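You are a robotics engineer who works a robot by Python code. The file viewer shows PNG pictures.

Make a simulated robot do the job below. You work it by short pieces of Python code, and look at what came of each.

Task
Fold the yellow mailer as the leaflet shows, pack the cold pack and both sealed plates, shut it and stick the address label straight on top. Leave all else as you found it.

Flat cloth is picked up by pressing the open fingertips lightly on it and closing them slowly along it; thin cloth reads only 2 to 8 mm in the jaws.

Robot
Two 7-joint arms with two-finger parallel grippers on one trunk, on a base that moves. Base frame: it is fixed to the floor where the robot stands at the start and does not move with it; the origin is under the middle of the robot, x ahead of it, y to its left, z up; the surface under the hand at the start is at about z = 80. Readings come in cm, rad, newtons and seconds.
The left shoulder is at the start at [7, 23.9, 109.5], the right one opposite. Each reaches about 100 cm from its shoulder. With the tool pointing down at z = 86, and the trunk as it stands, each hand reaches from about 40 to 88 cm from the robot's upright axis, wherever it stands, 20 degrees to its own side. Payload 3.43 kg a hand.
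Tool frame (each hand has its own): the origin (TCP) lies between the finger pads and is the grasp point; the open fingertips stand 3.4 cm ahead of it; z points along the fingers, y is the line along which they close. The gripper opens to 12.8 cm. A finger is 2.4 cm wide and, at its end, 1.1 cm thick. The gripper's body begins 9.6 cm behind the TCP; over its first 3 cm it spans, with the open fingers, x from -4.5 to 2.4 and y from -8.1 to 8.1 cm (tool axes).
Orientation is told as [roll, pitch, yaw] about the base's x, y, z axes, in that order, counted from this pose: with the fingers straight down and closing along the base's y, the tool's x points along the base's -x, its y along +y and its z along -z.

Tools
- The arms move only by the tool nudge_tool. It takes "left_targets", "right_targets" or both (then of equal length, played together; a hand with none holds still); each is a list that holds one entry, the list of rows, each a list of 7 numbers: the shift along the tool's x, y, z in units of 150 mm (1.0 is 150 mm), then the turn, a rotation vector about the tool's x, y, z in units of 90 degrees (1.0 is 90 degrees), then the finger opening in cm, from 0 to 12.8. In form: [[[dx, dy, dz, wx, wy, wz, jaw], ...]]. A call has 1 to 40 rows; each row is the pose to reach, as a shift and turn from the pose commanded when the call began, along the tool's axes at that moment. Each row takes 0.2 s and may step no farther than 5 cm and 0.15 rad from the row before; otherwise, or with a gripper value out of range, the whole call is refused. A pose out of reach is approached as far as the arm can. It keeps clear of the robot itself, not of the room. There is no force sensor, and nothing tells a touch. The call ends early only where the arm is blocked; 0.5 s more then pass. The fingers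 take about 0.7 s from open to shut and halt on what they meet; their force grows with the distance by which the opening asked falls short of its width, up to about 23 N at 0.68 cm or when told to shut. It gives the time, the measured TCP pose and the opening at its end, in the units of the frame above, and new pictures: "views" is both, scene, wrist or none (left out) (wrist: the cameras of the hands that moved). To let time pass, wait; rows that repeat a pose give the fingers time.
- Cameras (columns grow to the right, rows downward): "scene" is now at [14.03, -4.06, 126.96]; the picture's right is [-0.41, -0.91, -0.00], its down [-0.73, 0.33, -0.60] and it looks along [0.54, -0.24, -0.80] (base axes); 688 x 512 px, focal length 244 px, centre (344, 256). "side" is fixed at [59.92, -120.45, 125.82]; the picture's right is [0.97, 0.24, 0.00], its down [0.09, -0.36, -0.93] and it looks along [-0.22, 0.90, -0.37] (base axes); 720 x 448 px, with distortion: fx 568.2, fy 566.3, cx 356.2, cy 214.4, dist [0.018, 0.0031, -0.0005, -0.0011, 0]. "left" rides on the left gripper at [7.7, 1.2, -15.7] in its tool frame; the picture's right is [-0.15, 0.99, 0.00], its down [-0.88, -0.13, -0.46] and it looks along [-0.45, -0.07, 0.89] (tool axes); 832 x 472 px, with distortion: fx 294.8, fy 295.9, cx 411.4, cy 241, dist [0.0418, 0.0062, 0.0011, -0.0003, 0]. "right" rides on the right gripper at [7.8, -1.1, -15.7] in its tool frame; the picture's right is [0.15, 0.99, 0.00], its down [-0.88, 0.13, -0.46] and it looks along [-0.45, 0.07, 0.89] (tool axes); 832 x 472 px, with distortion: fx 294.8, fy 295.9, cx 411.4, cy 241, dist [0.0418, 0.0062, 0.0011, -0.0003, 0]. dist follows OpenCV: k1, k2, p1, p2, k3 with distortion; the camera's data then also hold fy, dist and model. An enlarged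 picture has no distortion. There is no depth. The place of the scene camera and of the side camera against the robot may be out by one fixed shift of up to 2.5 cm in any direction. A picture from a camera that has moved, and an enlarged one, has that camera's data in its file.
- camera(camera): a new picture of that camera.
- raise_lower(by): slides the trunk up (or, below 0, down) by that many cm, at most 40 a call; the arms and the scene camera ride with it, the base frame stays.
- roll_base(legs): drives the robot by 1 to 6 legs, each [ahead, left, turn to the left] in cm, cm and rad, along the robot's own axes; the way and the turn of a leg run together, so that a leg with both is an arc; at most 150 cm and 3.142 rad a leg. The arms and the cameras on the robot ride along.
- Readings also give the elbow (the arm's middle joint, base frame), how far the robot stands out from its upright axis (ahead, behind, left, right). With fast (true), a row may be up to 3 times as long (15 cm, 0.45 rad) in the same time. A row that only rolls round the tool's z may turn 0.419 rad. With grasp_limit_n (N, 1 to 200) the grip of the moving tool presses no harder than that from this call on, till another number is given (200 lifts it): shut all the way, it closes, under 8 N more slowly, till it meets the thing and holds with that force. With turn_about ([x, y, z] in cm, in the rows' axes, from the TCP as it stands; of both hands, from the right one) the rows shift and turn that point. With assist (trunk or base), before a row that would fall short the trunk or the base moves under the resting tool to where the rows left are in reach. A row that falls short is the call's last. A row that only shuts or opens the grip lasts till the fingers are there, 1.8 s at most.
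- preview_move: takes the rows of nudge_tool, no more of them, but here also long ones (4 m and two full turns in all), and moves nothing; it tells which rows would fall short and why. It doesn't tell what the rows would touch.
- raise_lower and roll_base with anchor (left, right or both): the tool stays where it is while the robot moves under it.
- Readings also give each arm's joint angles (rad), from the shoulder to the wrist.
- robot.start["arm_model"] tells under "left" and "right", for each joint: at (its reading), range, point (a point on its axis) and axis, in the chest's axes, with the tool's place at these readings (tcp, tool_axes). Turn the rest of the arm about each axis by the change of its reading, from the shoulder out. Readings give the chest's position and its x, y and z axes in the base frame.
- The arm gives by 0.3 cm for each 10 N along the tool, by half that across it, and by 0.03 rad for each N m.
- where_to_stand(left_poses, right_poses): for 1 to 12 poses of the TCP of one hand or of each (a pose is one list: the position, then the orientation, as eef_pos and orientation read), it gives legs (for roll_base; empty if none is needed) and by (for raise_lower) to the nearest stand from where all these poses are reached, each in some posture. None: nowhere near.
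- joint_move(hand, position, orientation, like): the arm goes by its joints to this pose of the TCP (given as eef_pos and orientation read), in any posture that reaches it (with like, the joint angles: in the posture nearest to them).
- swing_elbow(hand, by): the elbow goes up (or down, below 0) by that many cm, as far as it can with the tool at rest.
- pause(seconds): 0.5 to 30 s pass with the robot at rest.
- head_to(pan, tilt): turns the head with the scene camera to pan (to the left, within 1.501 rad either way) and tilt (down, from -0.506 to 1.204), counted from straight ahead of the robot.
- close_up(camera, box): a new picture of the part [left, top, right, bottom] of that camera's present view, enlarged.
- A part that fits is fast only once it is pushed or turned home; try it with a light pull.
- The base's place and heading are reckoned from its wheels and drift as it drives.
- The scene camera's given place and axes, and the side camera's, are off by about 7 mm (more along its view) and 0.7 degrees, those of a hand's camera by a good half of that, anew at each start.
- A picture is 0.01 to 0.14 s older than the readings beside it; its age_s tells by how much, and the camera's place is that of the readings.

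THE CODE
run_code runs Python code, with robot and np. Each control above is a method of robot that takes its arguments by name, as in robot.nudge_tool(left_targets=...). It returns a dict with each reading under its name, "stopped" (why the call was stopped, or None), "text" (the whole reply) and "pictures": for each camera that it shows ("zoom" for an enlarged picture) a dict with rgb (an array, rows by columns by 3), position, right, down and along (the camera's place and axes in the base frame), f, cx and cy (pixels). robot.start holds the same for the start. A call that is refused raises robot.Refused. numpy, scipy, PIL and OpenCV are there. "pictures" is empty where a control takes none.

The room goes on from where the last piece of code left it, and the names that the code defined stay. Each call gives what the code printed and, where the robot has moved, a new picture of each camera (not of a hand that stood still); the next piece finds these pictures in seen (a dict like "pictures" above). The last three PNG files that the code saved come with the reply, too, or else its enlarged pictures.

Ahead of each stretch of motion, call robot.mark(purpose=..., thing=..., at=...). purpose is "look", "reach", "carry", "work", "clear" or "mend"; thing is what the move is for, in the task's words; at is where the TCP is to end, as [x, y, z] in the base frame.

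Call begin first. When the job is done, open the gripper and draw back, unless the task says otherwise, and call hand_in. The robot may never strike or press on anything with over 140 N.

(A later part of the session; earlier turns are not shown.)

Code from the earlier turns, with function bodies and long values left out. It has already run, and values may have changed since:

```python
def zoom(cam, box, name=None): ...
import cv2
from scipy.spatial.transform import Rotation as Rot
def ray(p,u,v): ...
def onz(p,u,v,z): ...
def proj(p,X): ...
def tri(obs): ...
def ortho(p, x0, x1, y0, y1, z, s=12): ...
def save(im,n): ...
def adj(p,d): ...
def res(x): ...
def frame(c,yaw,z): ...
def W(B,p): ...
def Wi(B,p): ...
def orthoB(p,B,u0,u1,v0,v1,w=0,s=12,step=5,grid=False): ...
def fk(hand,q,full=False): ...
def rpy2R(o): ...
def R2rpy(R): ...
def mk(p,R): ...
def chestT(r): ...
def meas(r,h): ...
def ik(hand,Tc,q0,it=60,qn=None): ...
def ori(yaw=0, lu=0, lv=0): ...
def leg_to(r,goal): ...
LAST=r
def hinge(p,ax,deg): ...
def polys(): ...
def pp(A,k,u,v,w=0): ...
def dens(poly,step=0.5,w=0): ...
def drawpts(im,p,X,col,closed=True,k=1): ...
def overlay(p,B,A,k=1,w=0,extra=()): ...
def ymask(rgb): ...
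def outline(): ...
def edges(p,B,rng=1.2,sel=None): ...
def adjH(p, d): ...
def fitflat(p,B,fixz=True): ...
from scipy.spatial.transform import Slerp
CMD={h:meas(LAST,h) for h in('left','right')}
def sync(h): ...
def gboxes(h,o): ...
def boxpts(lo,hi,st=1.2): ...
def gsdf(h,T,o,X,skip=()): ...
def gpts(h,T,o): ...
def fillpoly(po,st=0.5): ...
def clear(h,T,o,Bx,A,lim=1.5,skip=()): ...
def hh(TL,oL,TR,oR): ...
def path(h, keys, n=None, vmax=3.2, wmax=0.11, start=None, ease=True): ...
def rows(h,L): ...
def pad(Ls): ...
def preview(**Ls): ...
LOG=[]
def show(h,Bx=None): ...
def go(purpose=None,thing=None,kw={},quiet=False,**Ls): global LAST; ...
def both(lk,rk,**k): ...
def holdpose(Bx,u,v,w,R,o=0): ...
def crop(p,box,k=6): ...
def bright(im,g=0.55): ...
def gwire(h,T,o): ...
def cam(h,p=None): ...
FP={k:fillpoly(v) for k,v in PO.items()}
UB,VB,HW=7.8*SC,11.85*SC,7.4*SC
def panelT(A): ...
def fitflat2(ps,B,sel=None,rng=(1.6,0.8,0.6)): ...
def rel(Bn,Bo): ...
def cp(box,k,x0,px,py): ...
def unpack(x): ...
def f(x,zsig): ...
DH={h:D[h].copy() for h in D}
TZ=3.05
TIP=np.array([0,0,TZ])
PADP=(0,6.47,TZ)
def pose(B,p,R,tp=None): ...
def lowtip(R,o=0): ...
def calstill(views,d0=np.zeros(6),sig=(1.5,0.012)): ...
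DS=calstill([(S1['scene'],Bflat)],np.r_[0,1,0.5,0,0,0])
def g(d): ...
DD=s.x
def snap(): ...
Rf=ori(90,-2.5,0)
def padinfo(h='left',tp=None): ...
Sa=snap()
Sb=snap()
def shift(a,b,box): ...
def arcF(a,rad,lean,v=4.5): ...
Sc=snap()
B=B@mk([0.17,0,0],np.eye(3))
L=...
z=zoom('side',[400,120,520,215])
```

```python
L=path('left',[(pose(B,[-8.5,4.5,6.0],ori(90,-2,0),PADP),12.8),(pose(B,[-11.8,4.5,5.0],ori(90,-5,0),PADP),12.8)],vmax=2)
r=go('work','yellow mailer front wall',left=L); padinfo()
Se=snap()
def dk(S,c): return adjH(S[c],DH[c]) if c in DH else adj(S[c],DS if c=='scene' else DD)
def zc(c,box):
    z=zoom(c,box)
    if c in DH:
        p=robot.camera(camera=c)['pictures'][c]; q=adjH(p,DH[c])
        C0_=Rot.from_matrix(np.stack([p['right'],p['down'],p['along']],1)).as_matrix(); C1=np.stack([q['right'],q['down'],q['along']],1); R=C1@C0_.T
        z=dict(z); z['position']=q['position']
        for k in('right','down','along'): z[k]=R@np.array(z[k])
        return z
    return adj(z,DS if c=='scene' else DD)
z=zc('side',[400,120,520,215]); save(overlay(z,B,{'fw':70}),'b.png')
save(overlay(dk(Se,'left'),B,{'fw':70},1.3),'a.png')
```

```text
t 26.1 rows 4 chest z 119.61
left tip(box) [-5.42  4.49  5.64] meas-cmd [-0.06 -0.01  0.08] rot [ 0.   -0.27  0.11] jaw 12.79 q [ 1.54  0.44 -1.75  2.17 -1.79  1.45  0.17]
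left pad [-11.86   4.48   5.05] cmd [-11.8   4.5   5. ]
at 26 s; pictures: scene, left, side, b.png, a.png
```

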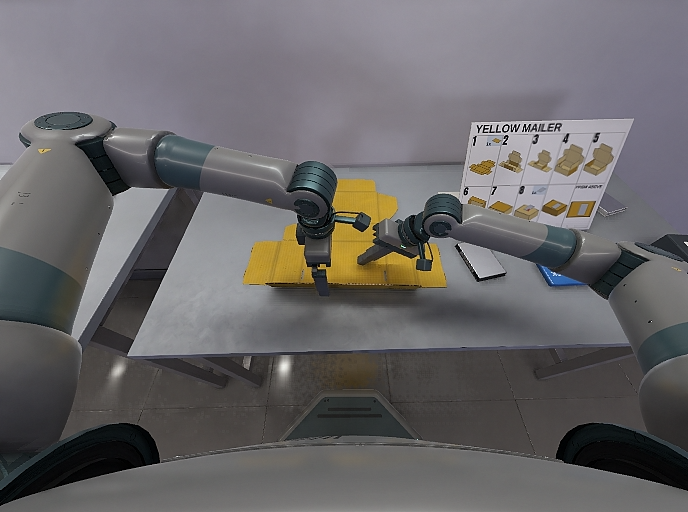

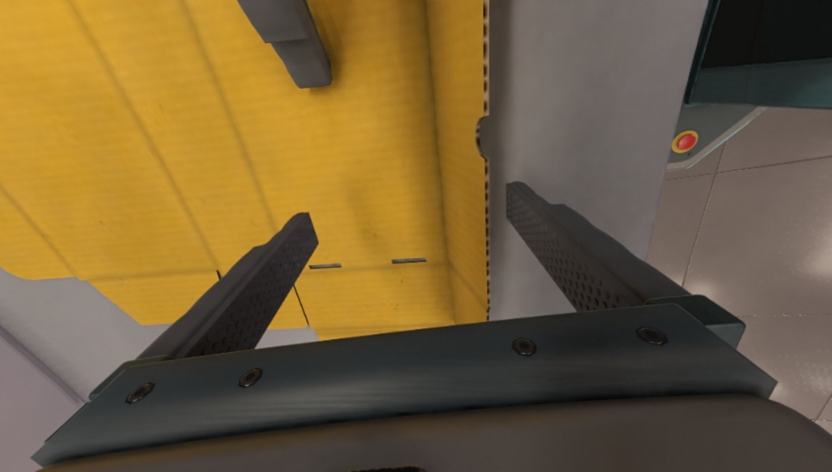

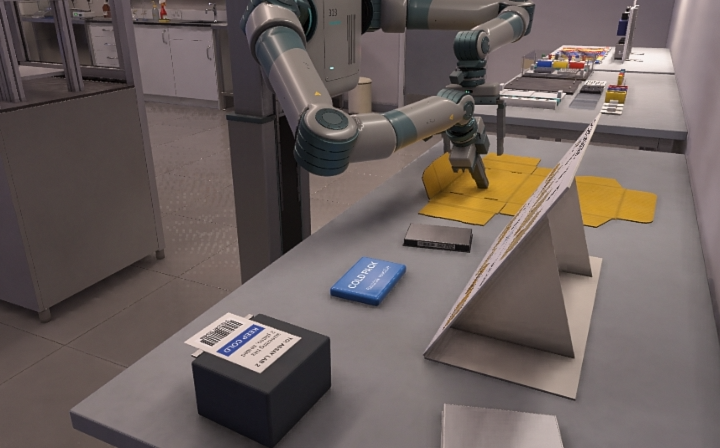

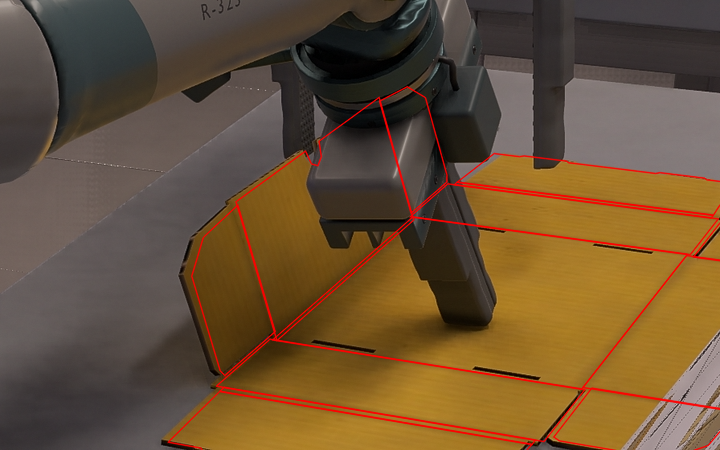

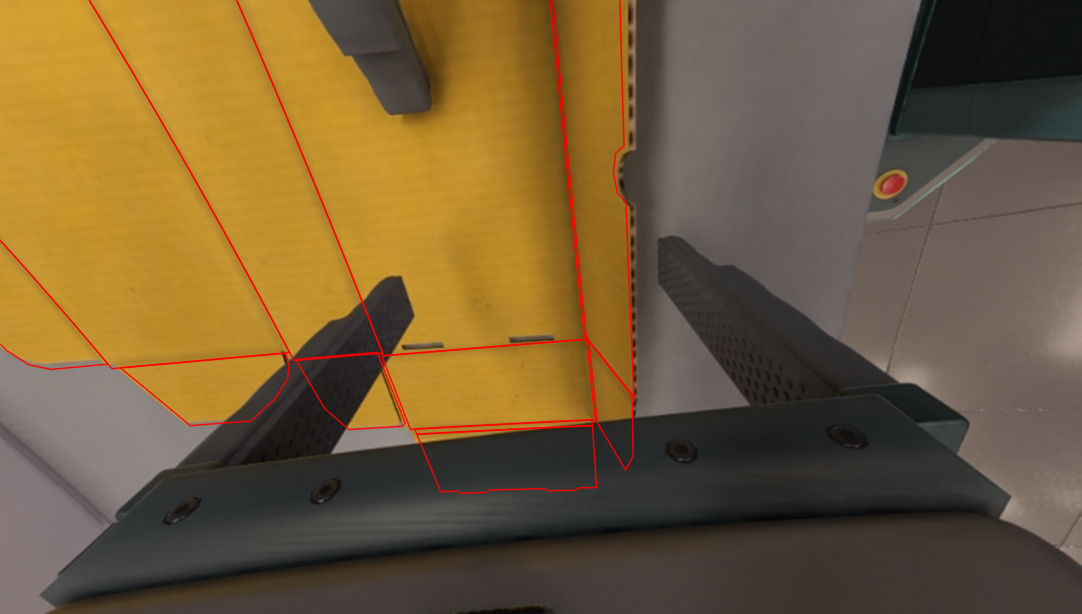

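```python
Bn,n,e=fitflat2([dk(Se,'scene')],B,lambda q:q[0]>-8,(1.0,0.7)); print(rel(Bn,B),n,e); B=Bn
def onF(a,rad,lean=0,v=4.5,off=0.15):
    s,c=np.sin(np.radians(a)),np.cos(np.radians(a))
    return pose(B,[-UB-rad*c-off*s,v,-0.15+rad*s-off*c],ori(90,-lean,0),PADP)
L=[(onF(a,r_,l),12.8) for a,r_,l in[(68,6,4),(84,6,3),(98,6,2),(110,6,2),(120,6,2),(128.5,6,2),(128.5,6,2),(115,6,2),(98,6.1,2),(80,6.2,3),(72,6.4,3)]]
print(min(hh(T,12.8,CMD['right'],0) for T,j in L))
r=go('work','yellow mailer front wall',left=L); padinfo()
Se=snap()
z=zc('side',[400,120,520,215]); save(overlay(z,B,{'fw':90}),'b.png')
save(overlay(dk(Se,'left'),B,{'fw':90},1.3),'a.png')
```

```text
(array([ 0.13, -0.02]), np.float64(-0.8904586027876139)) 65 0.023349151582146455
(4.31, 'cam')
t 28.8 rows 11 chest z 119.94
left tip(box) [-3.7   4.58  6.2 ] meas-cmd [-0.16  0.08 -0.03] rot [ 0.29 -0.32 -0.2 ] jaw 12.79 q [ 1.55  0.44 -1.73  2.08 -1.73  1.44  0.06]
left pad [-10.16   4.61   5.83] cmd [-10.     4.5    5.89]
at 29 s; pictures: scene, left, side, b.png, a.png
```

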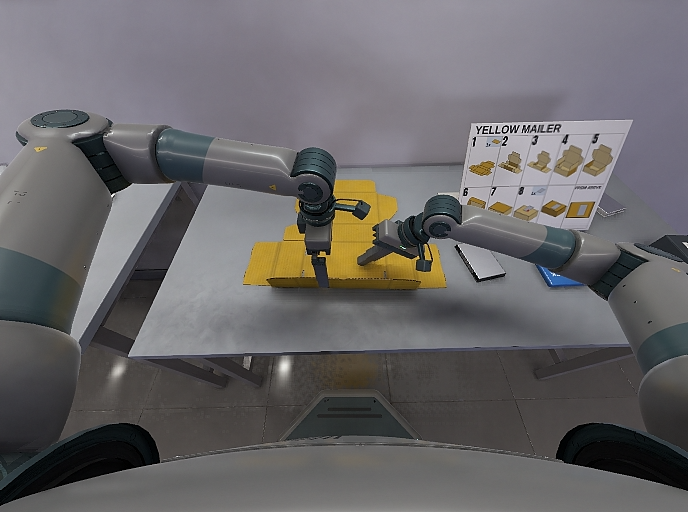

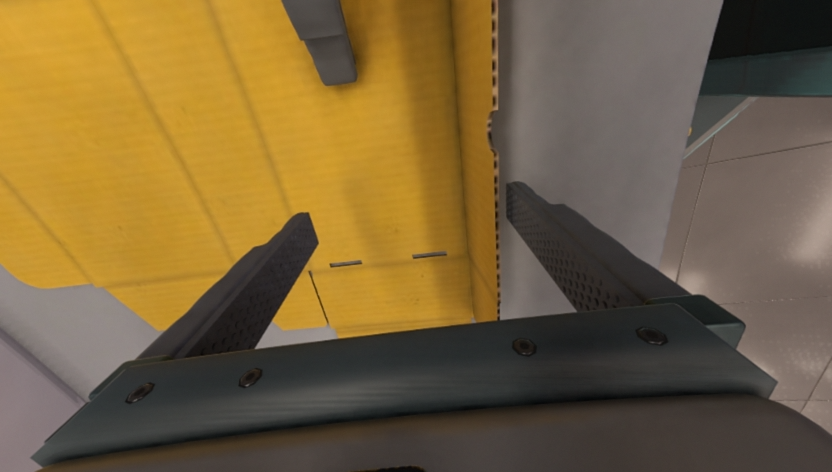

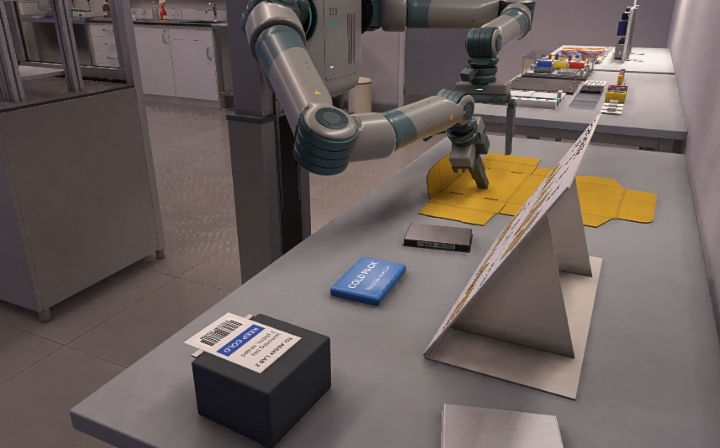

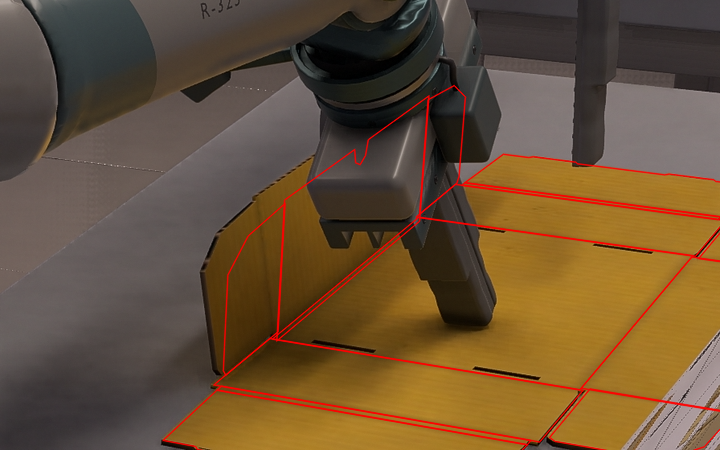

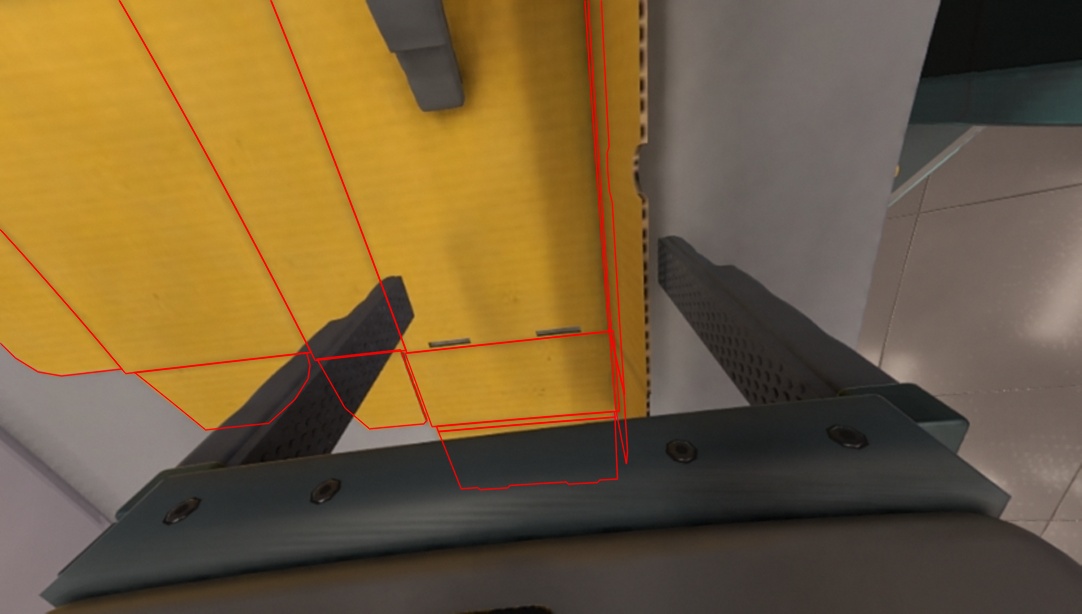

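```python
def rollhold(h,Rn,tp):
    # turn the holding hand about its touching point, keeping the same press
    P=Wi(B,W(CMD[h],tp)); return pose(B,P,Rn,tp)
tpR=(0.9,-0.8,TZ-0.2)
Tn=rollhold('right',ori(0,-1,-36),(0,-0.8,TZ-0.2)); Tn[2,3]-=0.12
Tm=meas(LAST,'right'); Tn_m=Tn.copy(); Tn_m[:3,3]+=Tm[:3,3]-CMD['right'][:3,3]
for a in(130,135,140): print(a,clear('right',Tn_m,0,B,{'fw':a},3))
def fitang(ps,Bx,A,key,pts,rng):
    pass
L=[(onF(a,r_,l),12.8) for a,r_,l in[(82,6.2,3),(96,6,2),(110,6,2),(121,6,2),(130,6,2),(136,6,2),(136,6,2)]]
print(min(hh(T,12.8,Tn_m,0) for T,j in L))
r=go('work','yellow mailer front wall',left=L,right=path('right',[(Tn,0)],n=3)); padinfo()
Sf=snap()
z=zc('side',[400,120,520,215]); save(overlay(z,B,{'fw':133}),'b.png')
save(overlay(dk(Sf,'left'),B,{'fw':133},1.3),'a.png')
```

```text
130 {'base': (-0.33, 'tip'), 'fw': (1.64, 'fin'), 'eFR': (1.8, 'body')}
135 {'base': (-0.33, 'tip'), 'fw': (1.16, 'fin'), 'eFR': (1.71, 'fin')}
140 {'base': (-0.33, 'tip'), 'fw': (0.73, 'fin'), 'eFR': (1.62, 'fin')}
(3.94, 'cam')
t 30.5 rows 7 chest z 119.95
left tip(box) [2.53 4.7  4.37] meas-cmd [-0.27  0.2   0.02] rot [0.23 0.28 0.03] jaw 12.79 q [ 1.52  0.41 -1.72  1.86 -1.7   1.42 -0.14]
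right tip(box) [ 0.32 -4.68  0.38] meas-cmd [0.3  0.03 1.1 ] rot [ 0.72 -0.4  -0.28] jaw 0.01 q [ 0.98  0.7  -1.27  1.97  1.35 -1.04  1.15]
left pad [-3.93  4.7   4.18] cmd [-3.67  4.5   4.13]
at 31 s; pictures: scene, right, left, side, b.png, a.png
```

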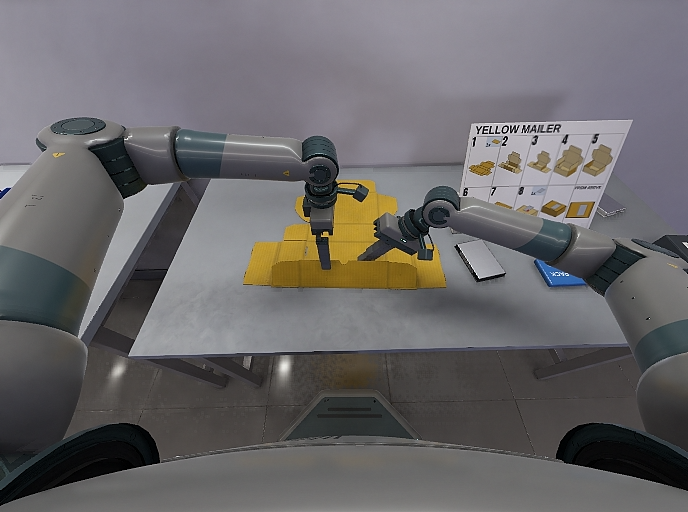

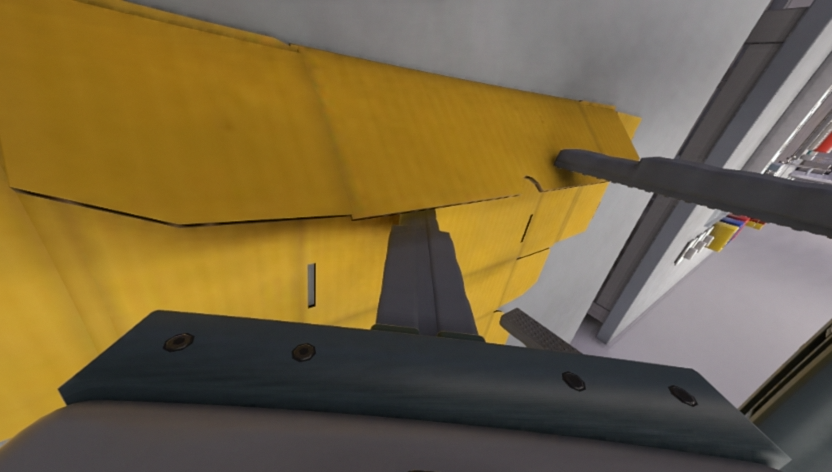

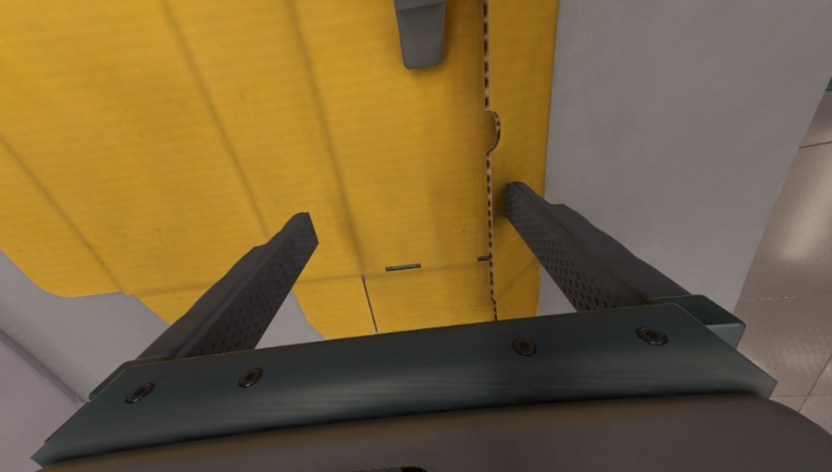

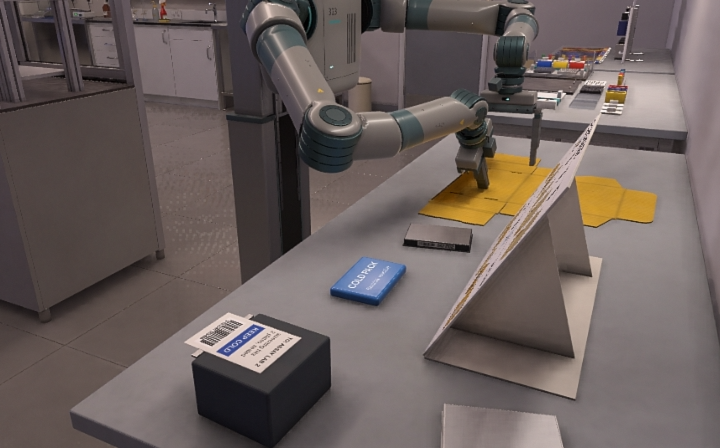

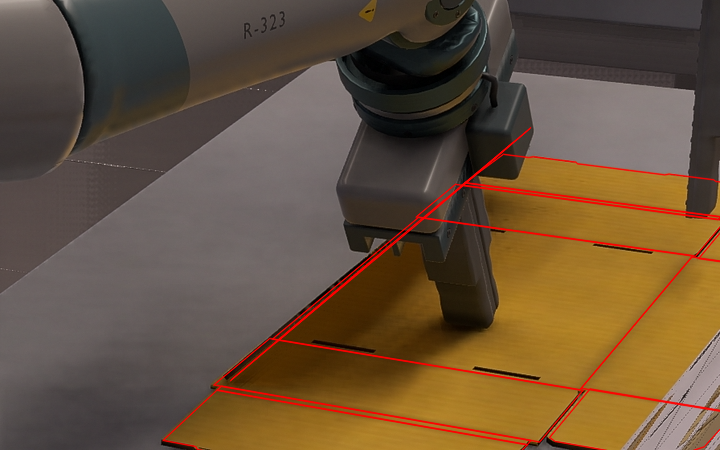

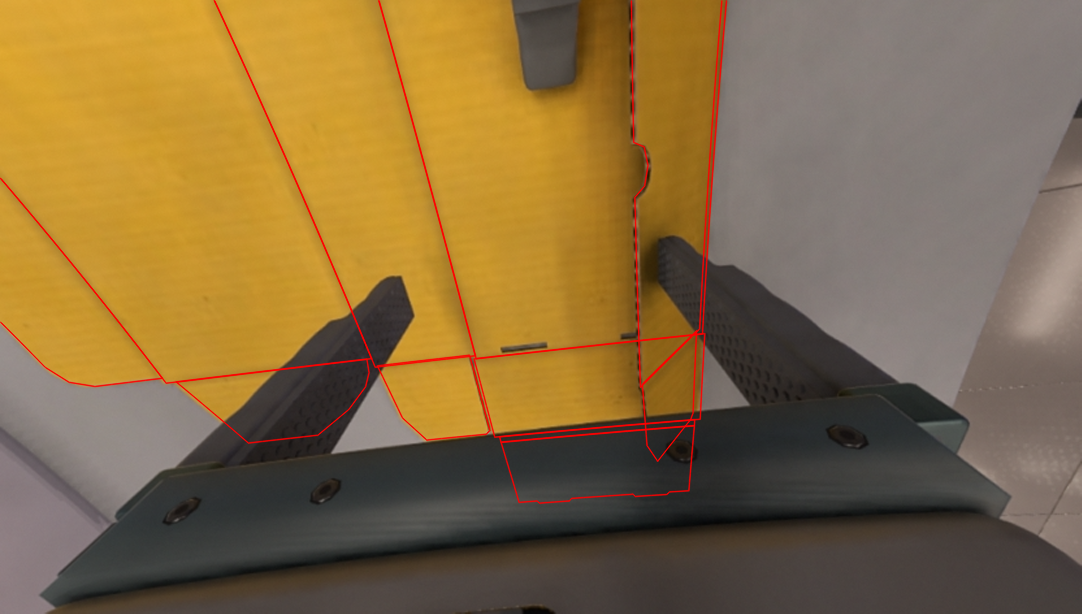

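```python
def gboxes(h,o):
    cy=1.2 if h=='left' else -1.1; t=TZ
    L=[]
    for s in(1,-1):
        L.append(('tip',[-1.2,min(s*o/2,s*(o/2+1.15)),-0.9],[1.2,max(s*o/2,s*(o/2+1.15)),t]))
        L.append(('fin',[-1.45,min(s*o/2,s*(o/2+1.7)),-9.6],[1.45,max(s*o/2,s*(o/2+1.7)),-0.9]))
    yy=max(6.8,o/2+1.7)
    L+=[('body',[-4.5,-yy,-12.6],[2.4,yy,-9.6]),('body2',[-4.5,-7.2,-17.0],[2.8,7.2,-12.6]),('cam',[5.5,cy-2.2,-20],[10.6,cy+2.2,-14.8]),('rod',[2.4,cy-1.2,-20.5],[6,cy+1.2,-17]),('wrist',[-4.3,-4.3,-30],[4.3,4.3,-17.0])]
    return L
Bi=frame([0,0],0,0)
def cloud(As,keys=None,sub=2):
    return np.vstack([W(panelT(A)[k],FP[k][::sub]) for A in As for k in (keys or FP) if k not in('base','sL','sR','rL','rR','iL','iR')])
from scipy.optimize import minimize
for top in(122,128,135):
  CL=cloud([{'fw':86,'bw':a} for a in (110,top)])
  def cost(x):
    u,v,yaw,lu,lv=x; T=holdpose(Bi,u,v,0,ori(yaw,lu,lv))
    d=gsdf('right',T,0,CL)[0]
    low=min(W(T,np.array([[a,b,c] for a in(lo[0],hi[0]) for b in(lo[1],hi[1]) for c in(lo[2],hi[2])]))[:,2].min() for n,lo,hi in gboxes('right',0) if n not in('tip','fin'))
    return -min(d,low-1)+max(0,-10.3-v)*3+max(0,-6-u)*3
  out=[]
  for x0_ in[(0,-5,0,-30,-40),(-3,-10,0,-10,-45),(-2,-10,-45,-10,-55),(-2,-10,-90,0,-58),(-2,-9,45,-20,-50),(0,-5,-45,-30,-55)]:
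    s=minimize(cost,x0_,method='Nelder-Mead',options=dict(maxfev=250,initial_simplex=np.vstack([x0_,np.array(x0_)+np.diag([1.5,1.5,15,8,8])])))
    print(top,s.x,round(-s.fun,2))
```

```text
122 [  0.34  -6.08   8.58 -33.89 -34.63] 1.57
122 [ -1.56 -10.29  32.35 -23.79 -53.19] 2.23
122 [ -0.67 -10.3  -90.41  -2.6  -57.57] 2.89
122 [ -2.08 -10.28 -89.51   1.51 -57.39] 2.99
122 [ -2.2   -8.57  30.73 -20.23 -55.62] 1.88
122 [ -4.96  -3.91 -13.85 -48.32 -43.33] -0.71
128 [ -0.08  -5.4   10.44 -37.29 -33.7 ] 0.74
128 [ -2.65 -10.27  45.78 -19.92 -54.59] 1.5
128 [ -2.19  -9.99 -90.55  -1.57 -59.13] 2.62
128 [ -2.6  -10.3  -89.72   0.5  -58.66] 2.76
128 [ -3.02 -10.3   56.83 -16.59 -54.15] 1.48
128 [  1.56 -10.09 -54.48 -10.4  -56.99] 0.58
135 [  1.05  -4.99  -0.69 -23.77 -42.26] -1.85
135 [ -2.19 -10.26   5.6    3.64 -58.75] 0.63
135 [ -3.71 -10.3  -87.88 -12.19 -54.52] 1.75
135 [ -4.13 -10.21 -87.12   4.56 -60.19] 2.38
135 [ -4.44 -10.3   83.05 -10.72 -56.23] 1.02
135 [  0.31 -10.29 -25.11 -18.63 -55.68] 0.79
at 31 s; pictures: none, as the robot has not moved
```

```python
Rh2=ori(10,-36,-34)
Pc=Wi(B,W(CMD['right'],TIP)); Rc=B[:3,:3].T@CMD['right'][:3,:3]
def lowpt(R):
    c=np.array([[sx*0.9,sy*0.8,TZ-0.3] for sx in(1,-1) for sy in(1,-1)]); return c[(c@R.T)[:,2].argmin()]
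print(lowpt(Rc),lowpt(Rh2))
Th2=rollhold('right',Rh2,lowpt(Rh2))
print(Wi(B,W(Th2,TIP)),lowtip(Rh2),Pc,lowtip(Rc))
nE=np.array([0.951,0.310]); OUTC=(-1.15,-6.47,TZ)
def shR(lean): return ori(108,lean*nE[0],lean*nE[1])
E0=np.array([29.2,13.55])
L1=[(onF(a,r_,l),12.8) for a,r_,l in[(126,6,2),(112,6,2),(97,6.2,2),(84,6.8,2)]]
L2=path('left',[(pose(B,[-9,5.5,9.5],ori(91,-1,0),PADP),12.8),(pose(B,[0,8,9.5],ori(98,1,0),PADP),12.8),(pose(B,np.r_[E0+nE*0.9,1.5],shR(3.5),OUTC),12.8)],start=L1[-1])
L=L1+L2
R_=[(CMD['right'],0)]*5+[(rollhold('right',Slerp([0,1],Rot.from_matrix([Rc,Rh2]))(t).as_matrix(),lowpt(Rh2)),0) for t in np.linspace(0,1,9)[1:]]
M=pad(dict(left=L,right=R_))
print(len(L),[hh(a[0],12.8,b[0],0)[0] for a,b in zip(M['left'],M['right'])])
print([clear('left',T,12.8,B,{'fw':88},0.8) for T,j in L[3:]])
preview(**M)
r=go('reach','yellow mailer lid',**M); padinfo(tp=OUTC)
Sg=snap()
z=zc('side',[400,120,520,215]); save(overlay(z,B,{'fw':88}),'b.png')
save(overlay(dk(Sg,'left'),B,{'fw':88},1.3),'a.png')
```

```text
[ 0.9  -0.8   2.75] [ 0.9  -0.8   2.75]
[-0.23 -4.68 -0.33] -1.1299157544551335 [ 0.02 -4.71 -0.72] -0.6634433634764205
16 [5.48, 5.89, 6.29, 6.73, 8.92, 9.45, 9.33, 9.71, 12.12, 12.87, 14.46, 15.32, 16.5, 17.81, 19.14, 20.33]
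[{'fw': (0.4, 'tip')}, {}, {}, {}, {}, {}, {}, {}, {}, {}, {}, {}, {}]
every row is in reach
t 34.2 rows 16 chest z 119.77
left tip(box) [24.17 10.74  1.98] meas-cmd [-0.1   0.    0.09] rot [ 0.22  0.07 -0.04] jaw 12.79 q [ 1.47  0.17 -1.68  0.77 -1.51  1.44 -0.68]
right tip(box) [-0.13 -4.58  0.62] meas-cmd [0.1  0.1  0.95] rot [ 0.43 -0.42 -0.12] jaw 0.01 q [ 0.82  0.7  -1.34  2.31  0.39 -1.18  1.42]
left pad [29.96 13.83  1.59] cmd [30.06 13.83  1.5 ]
at 34 s; pictures: scene, right, left, side, b.png, a.png
```

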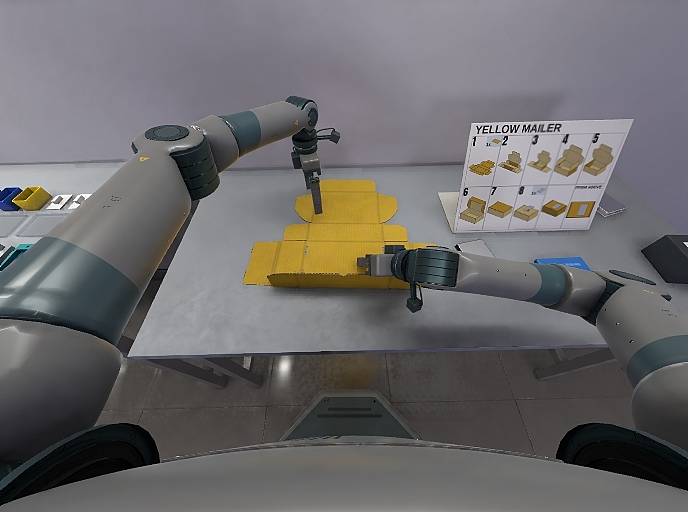

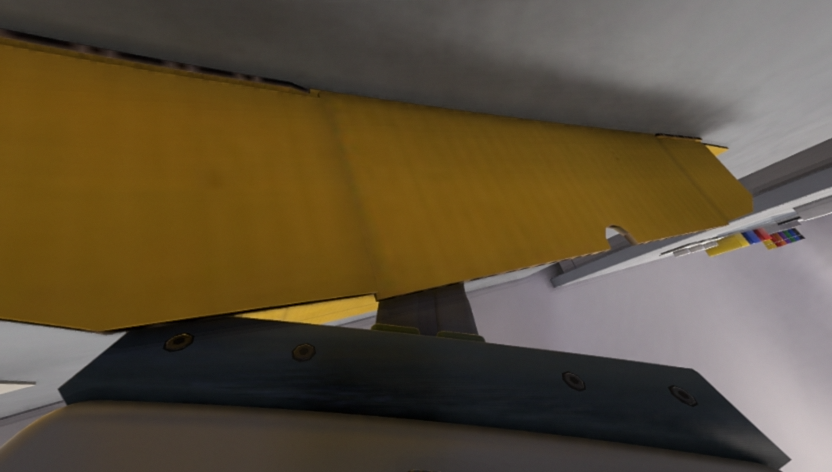

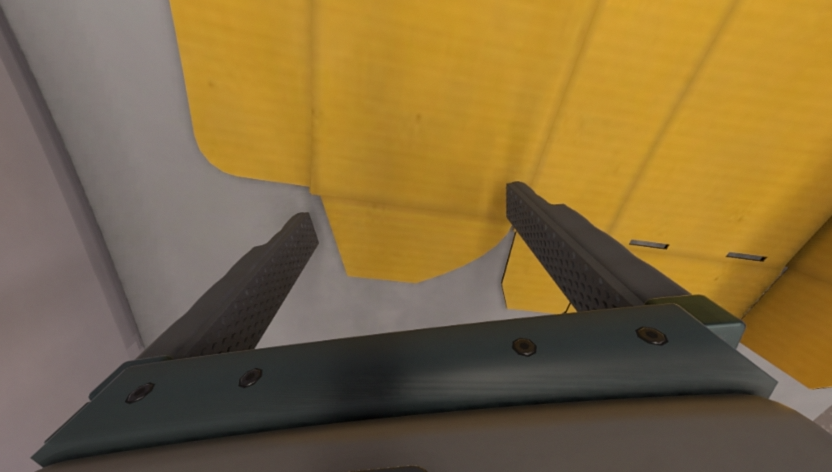

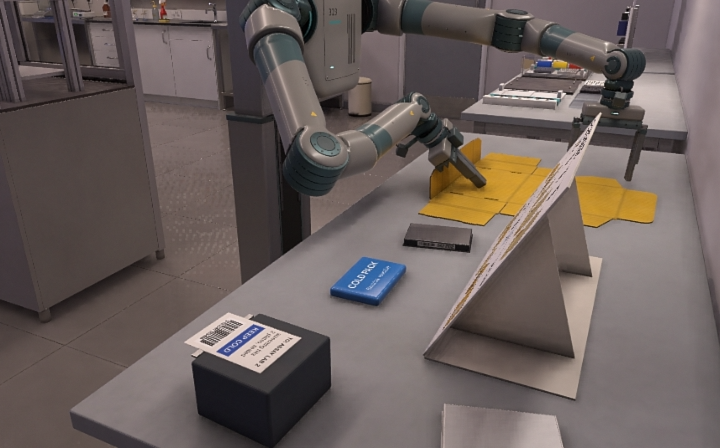

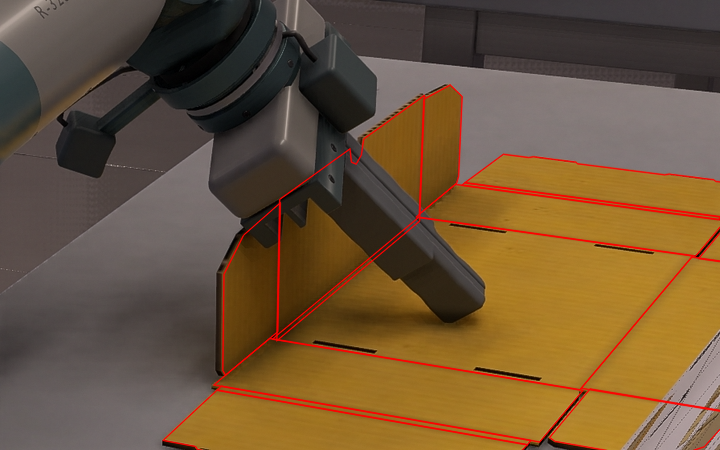

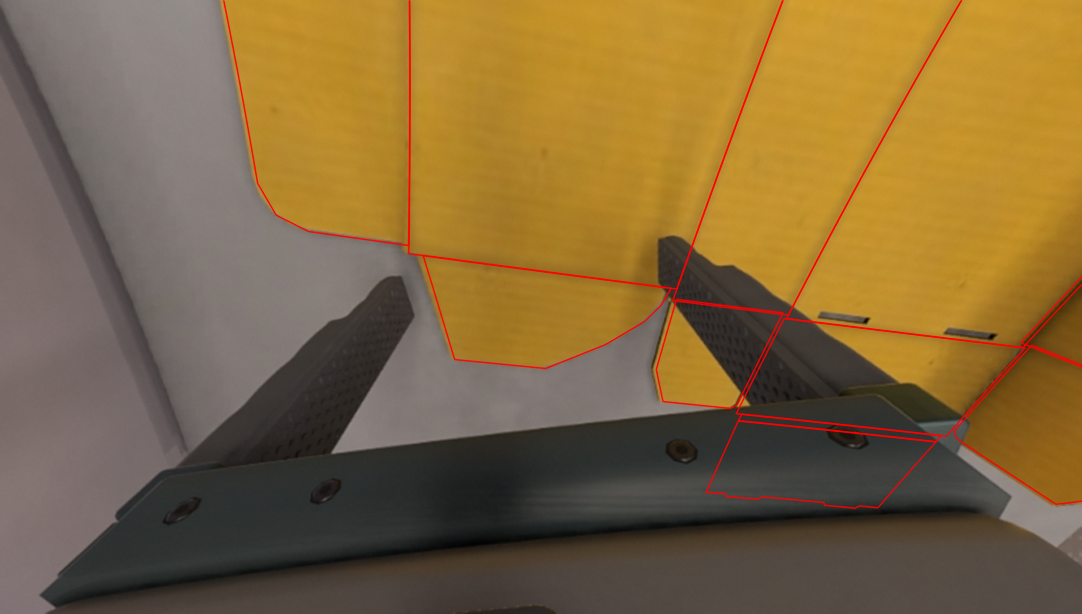

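```python
p=dk(Sg,'left'); Y=ymask(p['rgb']); pts=[]
for v in (205,215,225,235,245,255,265):
    u0=int(322+(v-200)*0.33); row=Y[v,u0-5:u0+14]; m=(row[:2].mean()+row[-4:].mean())/2; j=len(row)-np.argmax(row[::-1]<m); u=u0-5+j-1+(m-row[j-1])/(row[j]-row[j-1])
    pts.append(Wi(B,onz(p,u,v,B[2,3]))[:2])
pts=np.array(pts); print(pts); c=np.polyfit(pts[:,1],pts[:,0],1); print(c,np.polyval(c,13.55))
T=meas(LAST,'left'); print(proj(p,W(T,[[1.15,-6.47,TZ],[-1.15,-6.47,TZ]])))
```

```text
[[30.15 11.64]
 [29.9  12.38]
 [29.63 13.14]
 [29.34 13.93]
 [29.06 14.75]
 [28.75 15.6 ]
 [28.44 16.48]]
[-0.36 34.29] 29.47981006597385
[[310.39 212.11]
 [320.53 242.49]]
at 34 s; pictures: none, as the robot has not moved
```

```python
nE=np.array([np.cos(np.radians(19.5)),np.sin(np.radians(19.5))]); E0=np.array([29.4,13.55])
def shR(lean): return ori(109.5,lean*nE[0],lean*nE[1])
L=[(pose(B,np.r_[E0+nE*d,w],shR(3.5),OUTC),12.8) for d,w in[(0.65,0.5),(0.45,-0.3),(0.15,-0.45),(-0.15,-0.43),(-0.32,-0.4)]]
r=go('work','yellow mailer lid and back wall',left=L); padinfo(tp=OUTC); padinfo(tp=(1.15,-6.47,TZ)); padinfo()
Sh=snap(); print(shift(Sg['side'],Sh['side'],[440,190,470,202]),shift(Sg['side'],Sh['side'],[600,205,660,230]))
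zoom('left',[260,170,380,290],'a.png');zoom('side',[570,140,670,230],'b.png');
```

```text
t 35.7 rows 5 chest z 119.77
left tip(box) [23.64 10.36 -0.02] meas-cmd [ 0.25  0.15 -0.01] rot [ 0.52 -0.61  0.01] jaw 12.79 q [ 1.44  0.18 -1.7   0.82 -1.53  1.41 -0.62]
left pad [29.35 13.6  -0.32] cmd [29.1  13.44 -0.4 ]
left pad [30.12 11.43 -0.33] cmd [29.87 11.28 -0.4 ]
left pad [17.55  8.2   0.29] cmd [17.31  8.05  0.39]
[-1.24 -0.98] [-0.26 -0.24]
at 36 s; pictures: scene, left, side, a.png, b.png
```

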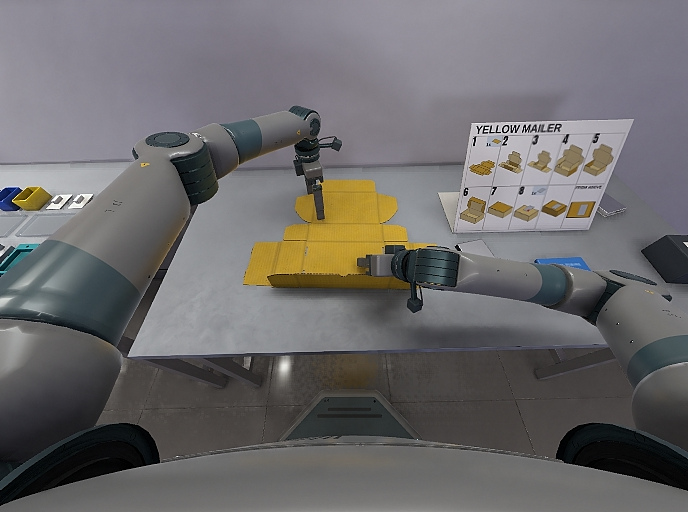

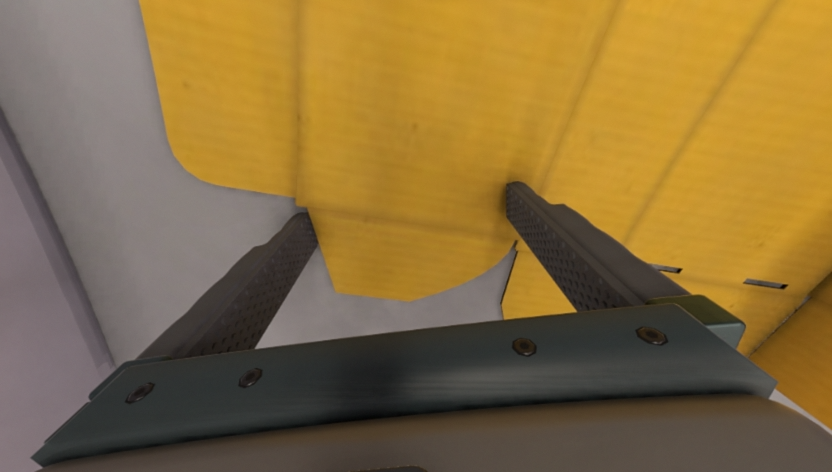

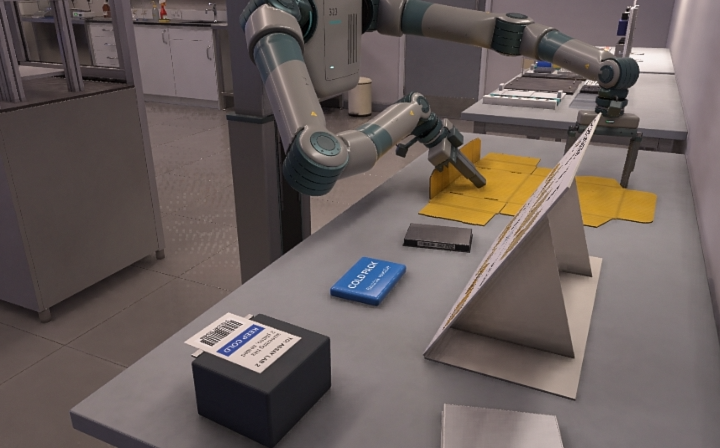

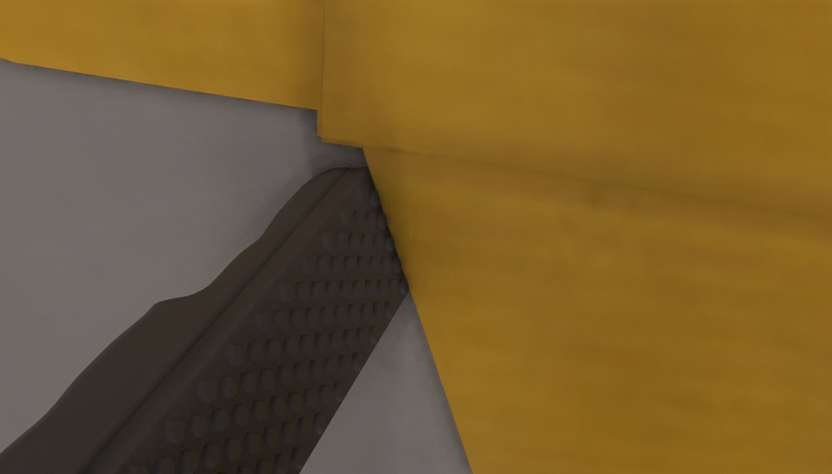

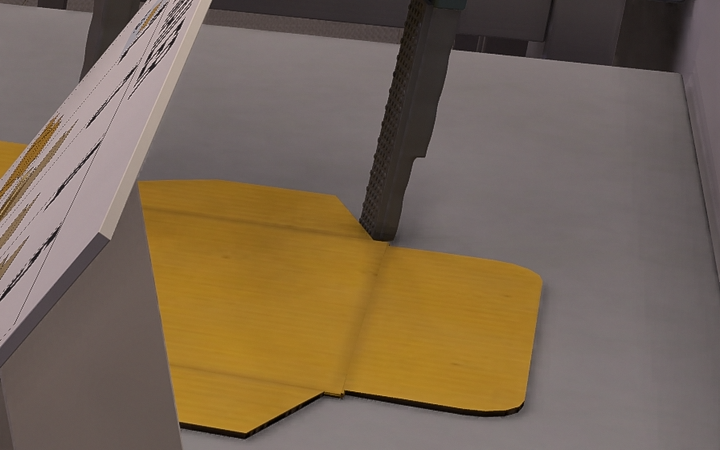

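```python
def lidP(a,b,rho,v=13.4):
    a_,p_=np.radians(a),np.radians(a+b)
    return [UB+HW*np.cos(a_)+rho*np.cos(p_),v,-0.3+HW*np.sin(a_)+rho*np.sin(p_)]
def lidT(a,b,rho,lean,yaw=109.5): 
    return pose(B,lidP(a,b,rho),ori(yaw,lean*nE[0],lean*nE[1]),OUTC)
seq=[(0,1.5,13.72,3.5),(0,5,13.68,3.5),(0,10,13.65,4),(1,15,13.65,5),(5,18,13.65,7),(10,20,13.65,9),(16,21,13.65,11),(22,22,13.65,13)]
L=[(lidT(*s_),12.8) for s_ in seq]
preview(left=L)
r=go('work','yellow mailer lid and back wall',left=L); padinfo(tp=OUTC); show('right')
Si=snap()
z=zc('side',[420,90,670,235]); save(overlay(z,B,{'fw':88,'bw':22,'lid':22}),'b.png')
save(overlay(dk(Si,'left'),B,{'fw':88,'bw':22,'lid':22},1.3),'a.png')
zoom('left',[260,170,380,290],'c.png');
```

```text
every row is in reach
t 37.9 rows 8 chest z 119.78
left tip(box) [18.91 10.2  13.57] meas-cmd [-0.15 -0.01  0.14] rot [ 0.16 -0.26  0.01] jaw 12.79 q [ 1.59  0.25 -1.6   0.94 -1.35  1.68 -0.56]
left pad [24.48 13.4  12.16] cmd [24.63 13.4  11.98]
right tip(box) [-0.37 -4.62  0.61] meas-cmd [-0.14  0.06  0.94] rot [ 0.48 -0.24  0.14] jaw 0.01 q [ 0.82  0.7  -1.34  2.31  0.4  -1.18  1.42]
at 38 s; pictures: scene, left, side, b.png, a.png, c.png
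```

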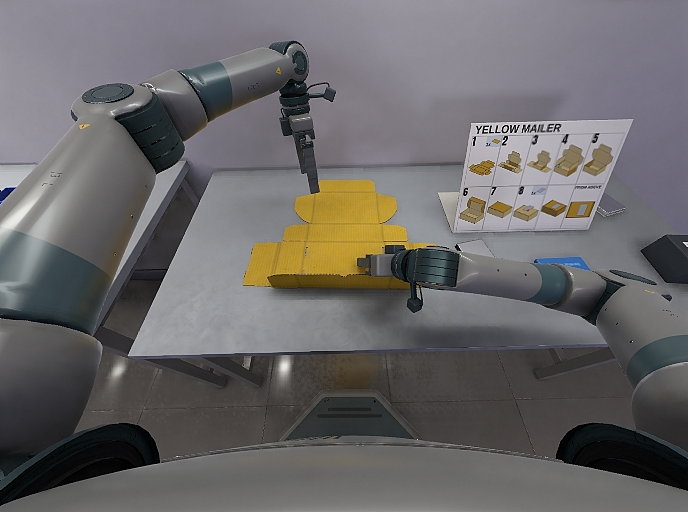

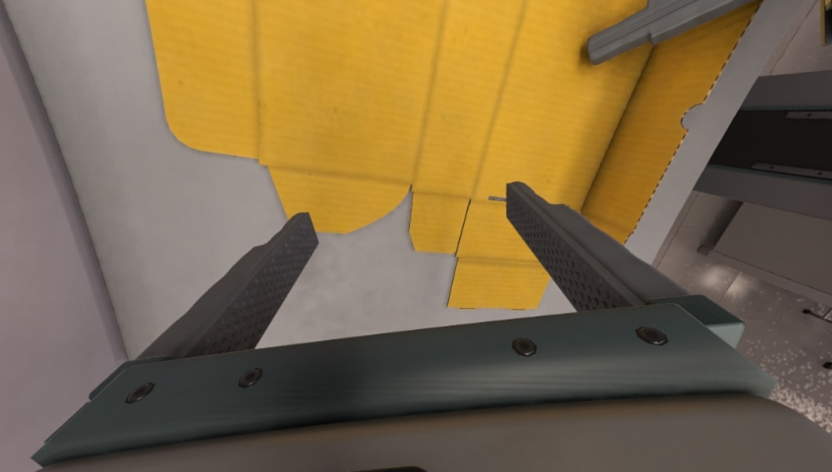

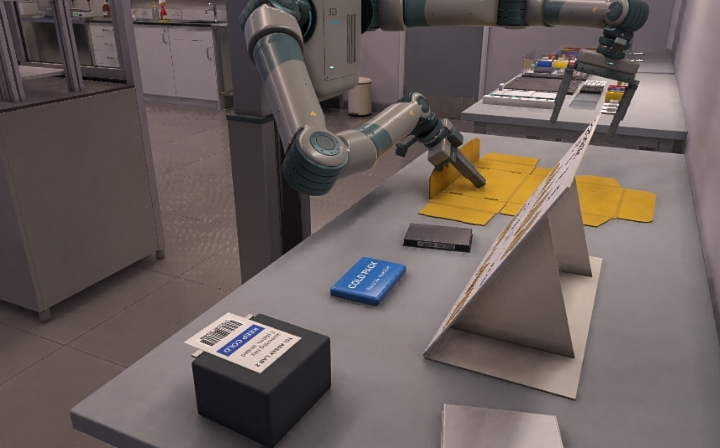

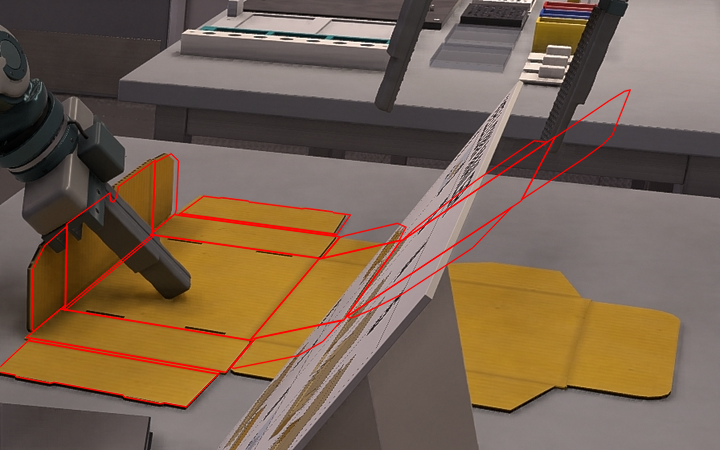

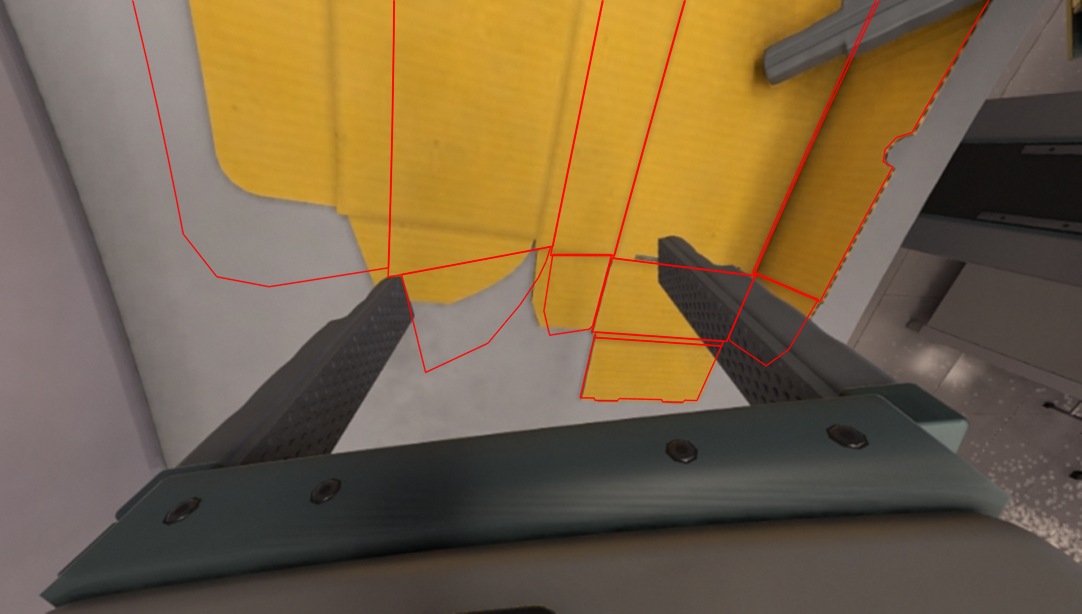

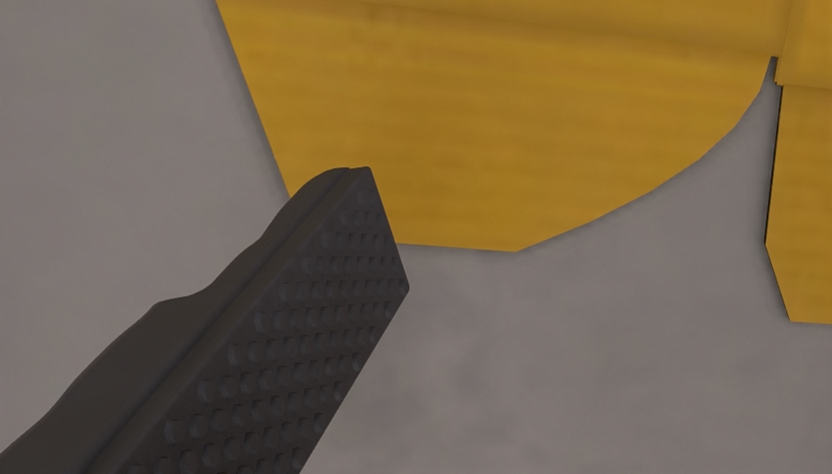

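```python
Bp=B.copy()
for ps in([dk(Si,'scene')],[dk(Si,'left')],[dk(Sg,'scene')],[dk(Sg,'left')],[dk(Sh,'left')]):
    Bn,n,e=fitflat2(ps,B,lambda q:q[0]>-8,(1.0,0.7)); print(rel(Bn,B),n,e)
Bn,n,e=fitflat2([dk(Si,'scene'),dk(Si,'left')],B,lambda q:q[0]>-8,(1.0,0.7))
z=zc('side',[570,165,670,230]); save(overlay(z,Bn,{'fw':88}),'b.png')
save(overlay(dk(Si,'left'),Bn,{'fw':88},1.3),'a.png')
for l in LOG[-3:]: print(l['text'])
```

```text
(array([-0.09, -0.08]), np.float64(0.48104314253495845)) 77 0.022988844730896574
(array([-0.01,  0.17]), np.float64(0.2845973373715058)) 42 0.02441587936437406
(array([ 0.03, -0.06]), np.float64(0.040332813656334385)) 77 0.024632992745582172
(array([0.14, 0.12]), np.float64(-0.36966078984423933)) 25 0.031488376673461715
(array([-0.04, -0.  ]), np.float64(-0.1256456751092271)) 19 0.009815941329074818
time: 34.2
left_eef_pos: [85.37, 23.48, 85.7]
left_orientation: [0.061, -0.004, 1.627]
left_opening: 12.79
left_joint angles: [1.466, 0.169, -1.684, 0.77, -1.506, 1.443, -0.684]
left_elbow: [61.73, 45.97, 115.15]
right_eef_pos: [55.87, 13.83, 83.43]
right_orientation: [0.503, -0.64, -0.255]
right_opening: 0.01
right_joint angles: [0.817, 0.696, -1.337, 2.314, 0.394, -1.175, 1.417]
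right_elbow: [27.78, -24.92, 96.6]
left joints allow a turn about the tool's z of: [2.269, -3.665]
right joints allow a turn about the tool's z of: [2.793, -5.585]
trunk travel left (down, up): [-68.0, 26.0]
robot x, y, heading: [7.17, 30.08, -0.236]
stands out: [86.4, 29.9, 35.7, 56.7]
chest position: [7.5, 30.05, 119.77]
chest axes: [[0.9731, -0.2302, -0.0033], [0.2302, 0.9731, 0.0008], [0.003, -0.0016, 1.0]]
head pan, tilt: [-0.002, 0.948]
time: 35.7
left_eef_pos: [84.72, 23.24, 83.7]
left_orientation: [0.048, -0.005, 1.654]
left_opening: 12.79
left_joint angles: [1.443, 0.183, -1.695, 0.819, -1.527, 1.405, -0.618]
left_elbow: [62.01, 46.52, 114.0]
right_eef_pos: [55.82, 13.83, 83.43]
right_orientation: [0.502, -0.638, -0.252]
right_opening: 0.01
right_joint angles: [0.817, 0.698, -1.337, 2.316, 0.396, -1.175, 1.417]
right_elbow: [27.88, -24.84, 96.44]
left joints allow a turn about the tool's z of: [2.269, -3.665]
trunk travel left (down, up): [-68.0, 26.0]
robot x, y, heading: [7.18, 30.08, -0.236]
stands out: [85.6, 29.9, 36.3, 56.7]
chest position: [7.55, 30.08, 119.77]
chest axes: [[0.9731, -0.2303, -0.0036], [0.2303, 0.9731, 0.0005], [0.0034, -0.0013, 1.0]]
head pan, tilt: [-0.002, 0.948]
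time: 37.9
left_eef_pos: [80.63, 24.35, 97.22]
left_orientation: [0.221, -0.002, 1.654]
left_opening: 12.79
left_joint angles: [1.592, 0.253, -1.604, 0.937, -1.353, 1.677, -0.562]
left_elbow: [62.55, 49.55, 120.67]
right_eef_pos: [55.64, 13.84, 83.43]
right_orientation: [0.504, -0.637, -0.251]
right_opening: 0.01
right_joint angles: [0.819, 0.698, -1.337, 2.314, 0.398, -1.176, 1.415]
right_elbow: [27.88, -24.84, 96.44]
left joints allow a turn about the tool's z of: [2.443, -3.665]
trunk travel left (down, up): [-68.0, 26.0]
robot x, y, heading: [7.15, 30.08, -0.236]
stands out: [84.0, 29.9, 38.9, 56.7]
chest position: [7.41, 30.09, 119.78]
chest axes: [[0.9731, -0.2304, -0.0029], [0.2304, 0.9731, 0.0006], [0.0026, -0.0013, 1.0]]
head pan, tilt: [-0.002, 0.948]
at 38 s; pictures: b.png, a.png
```

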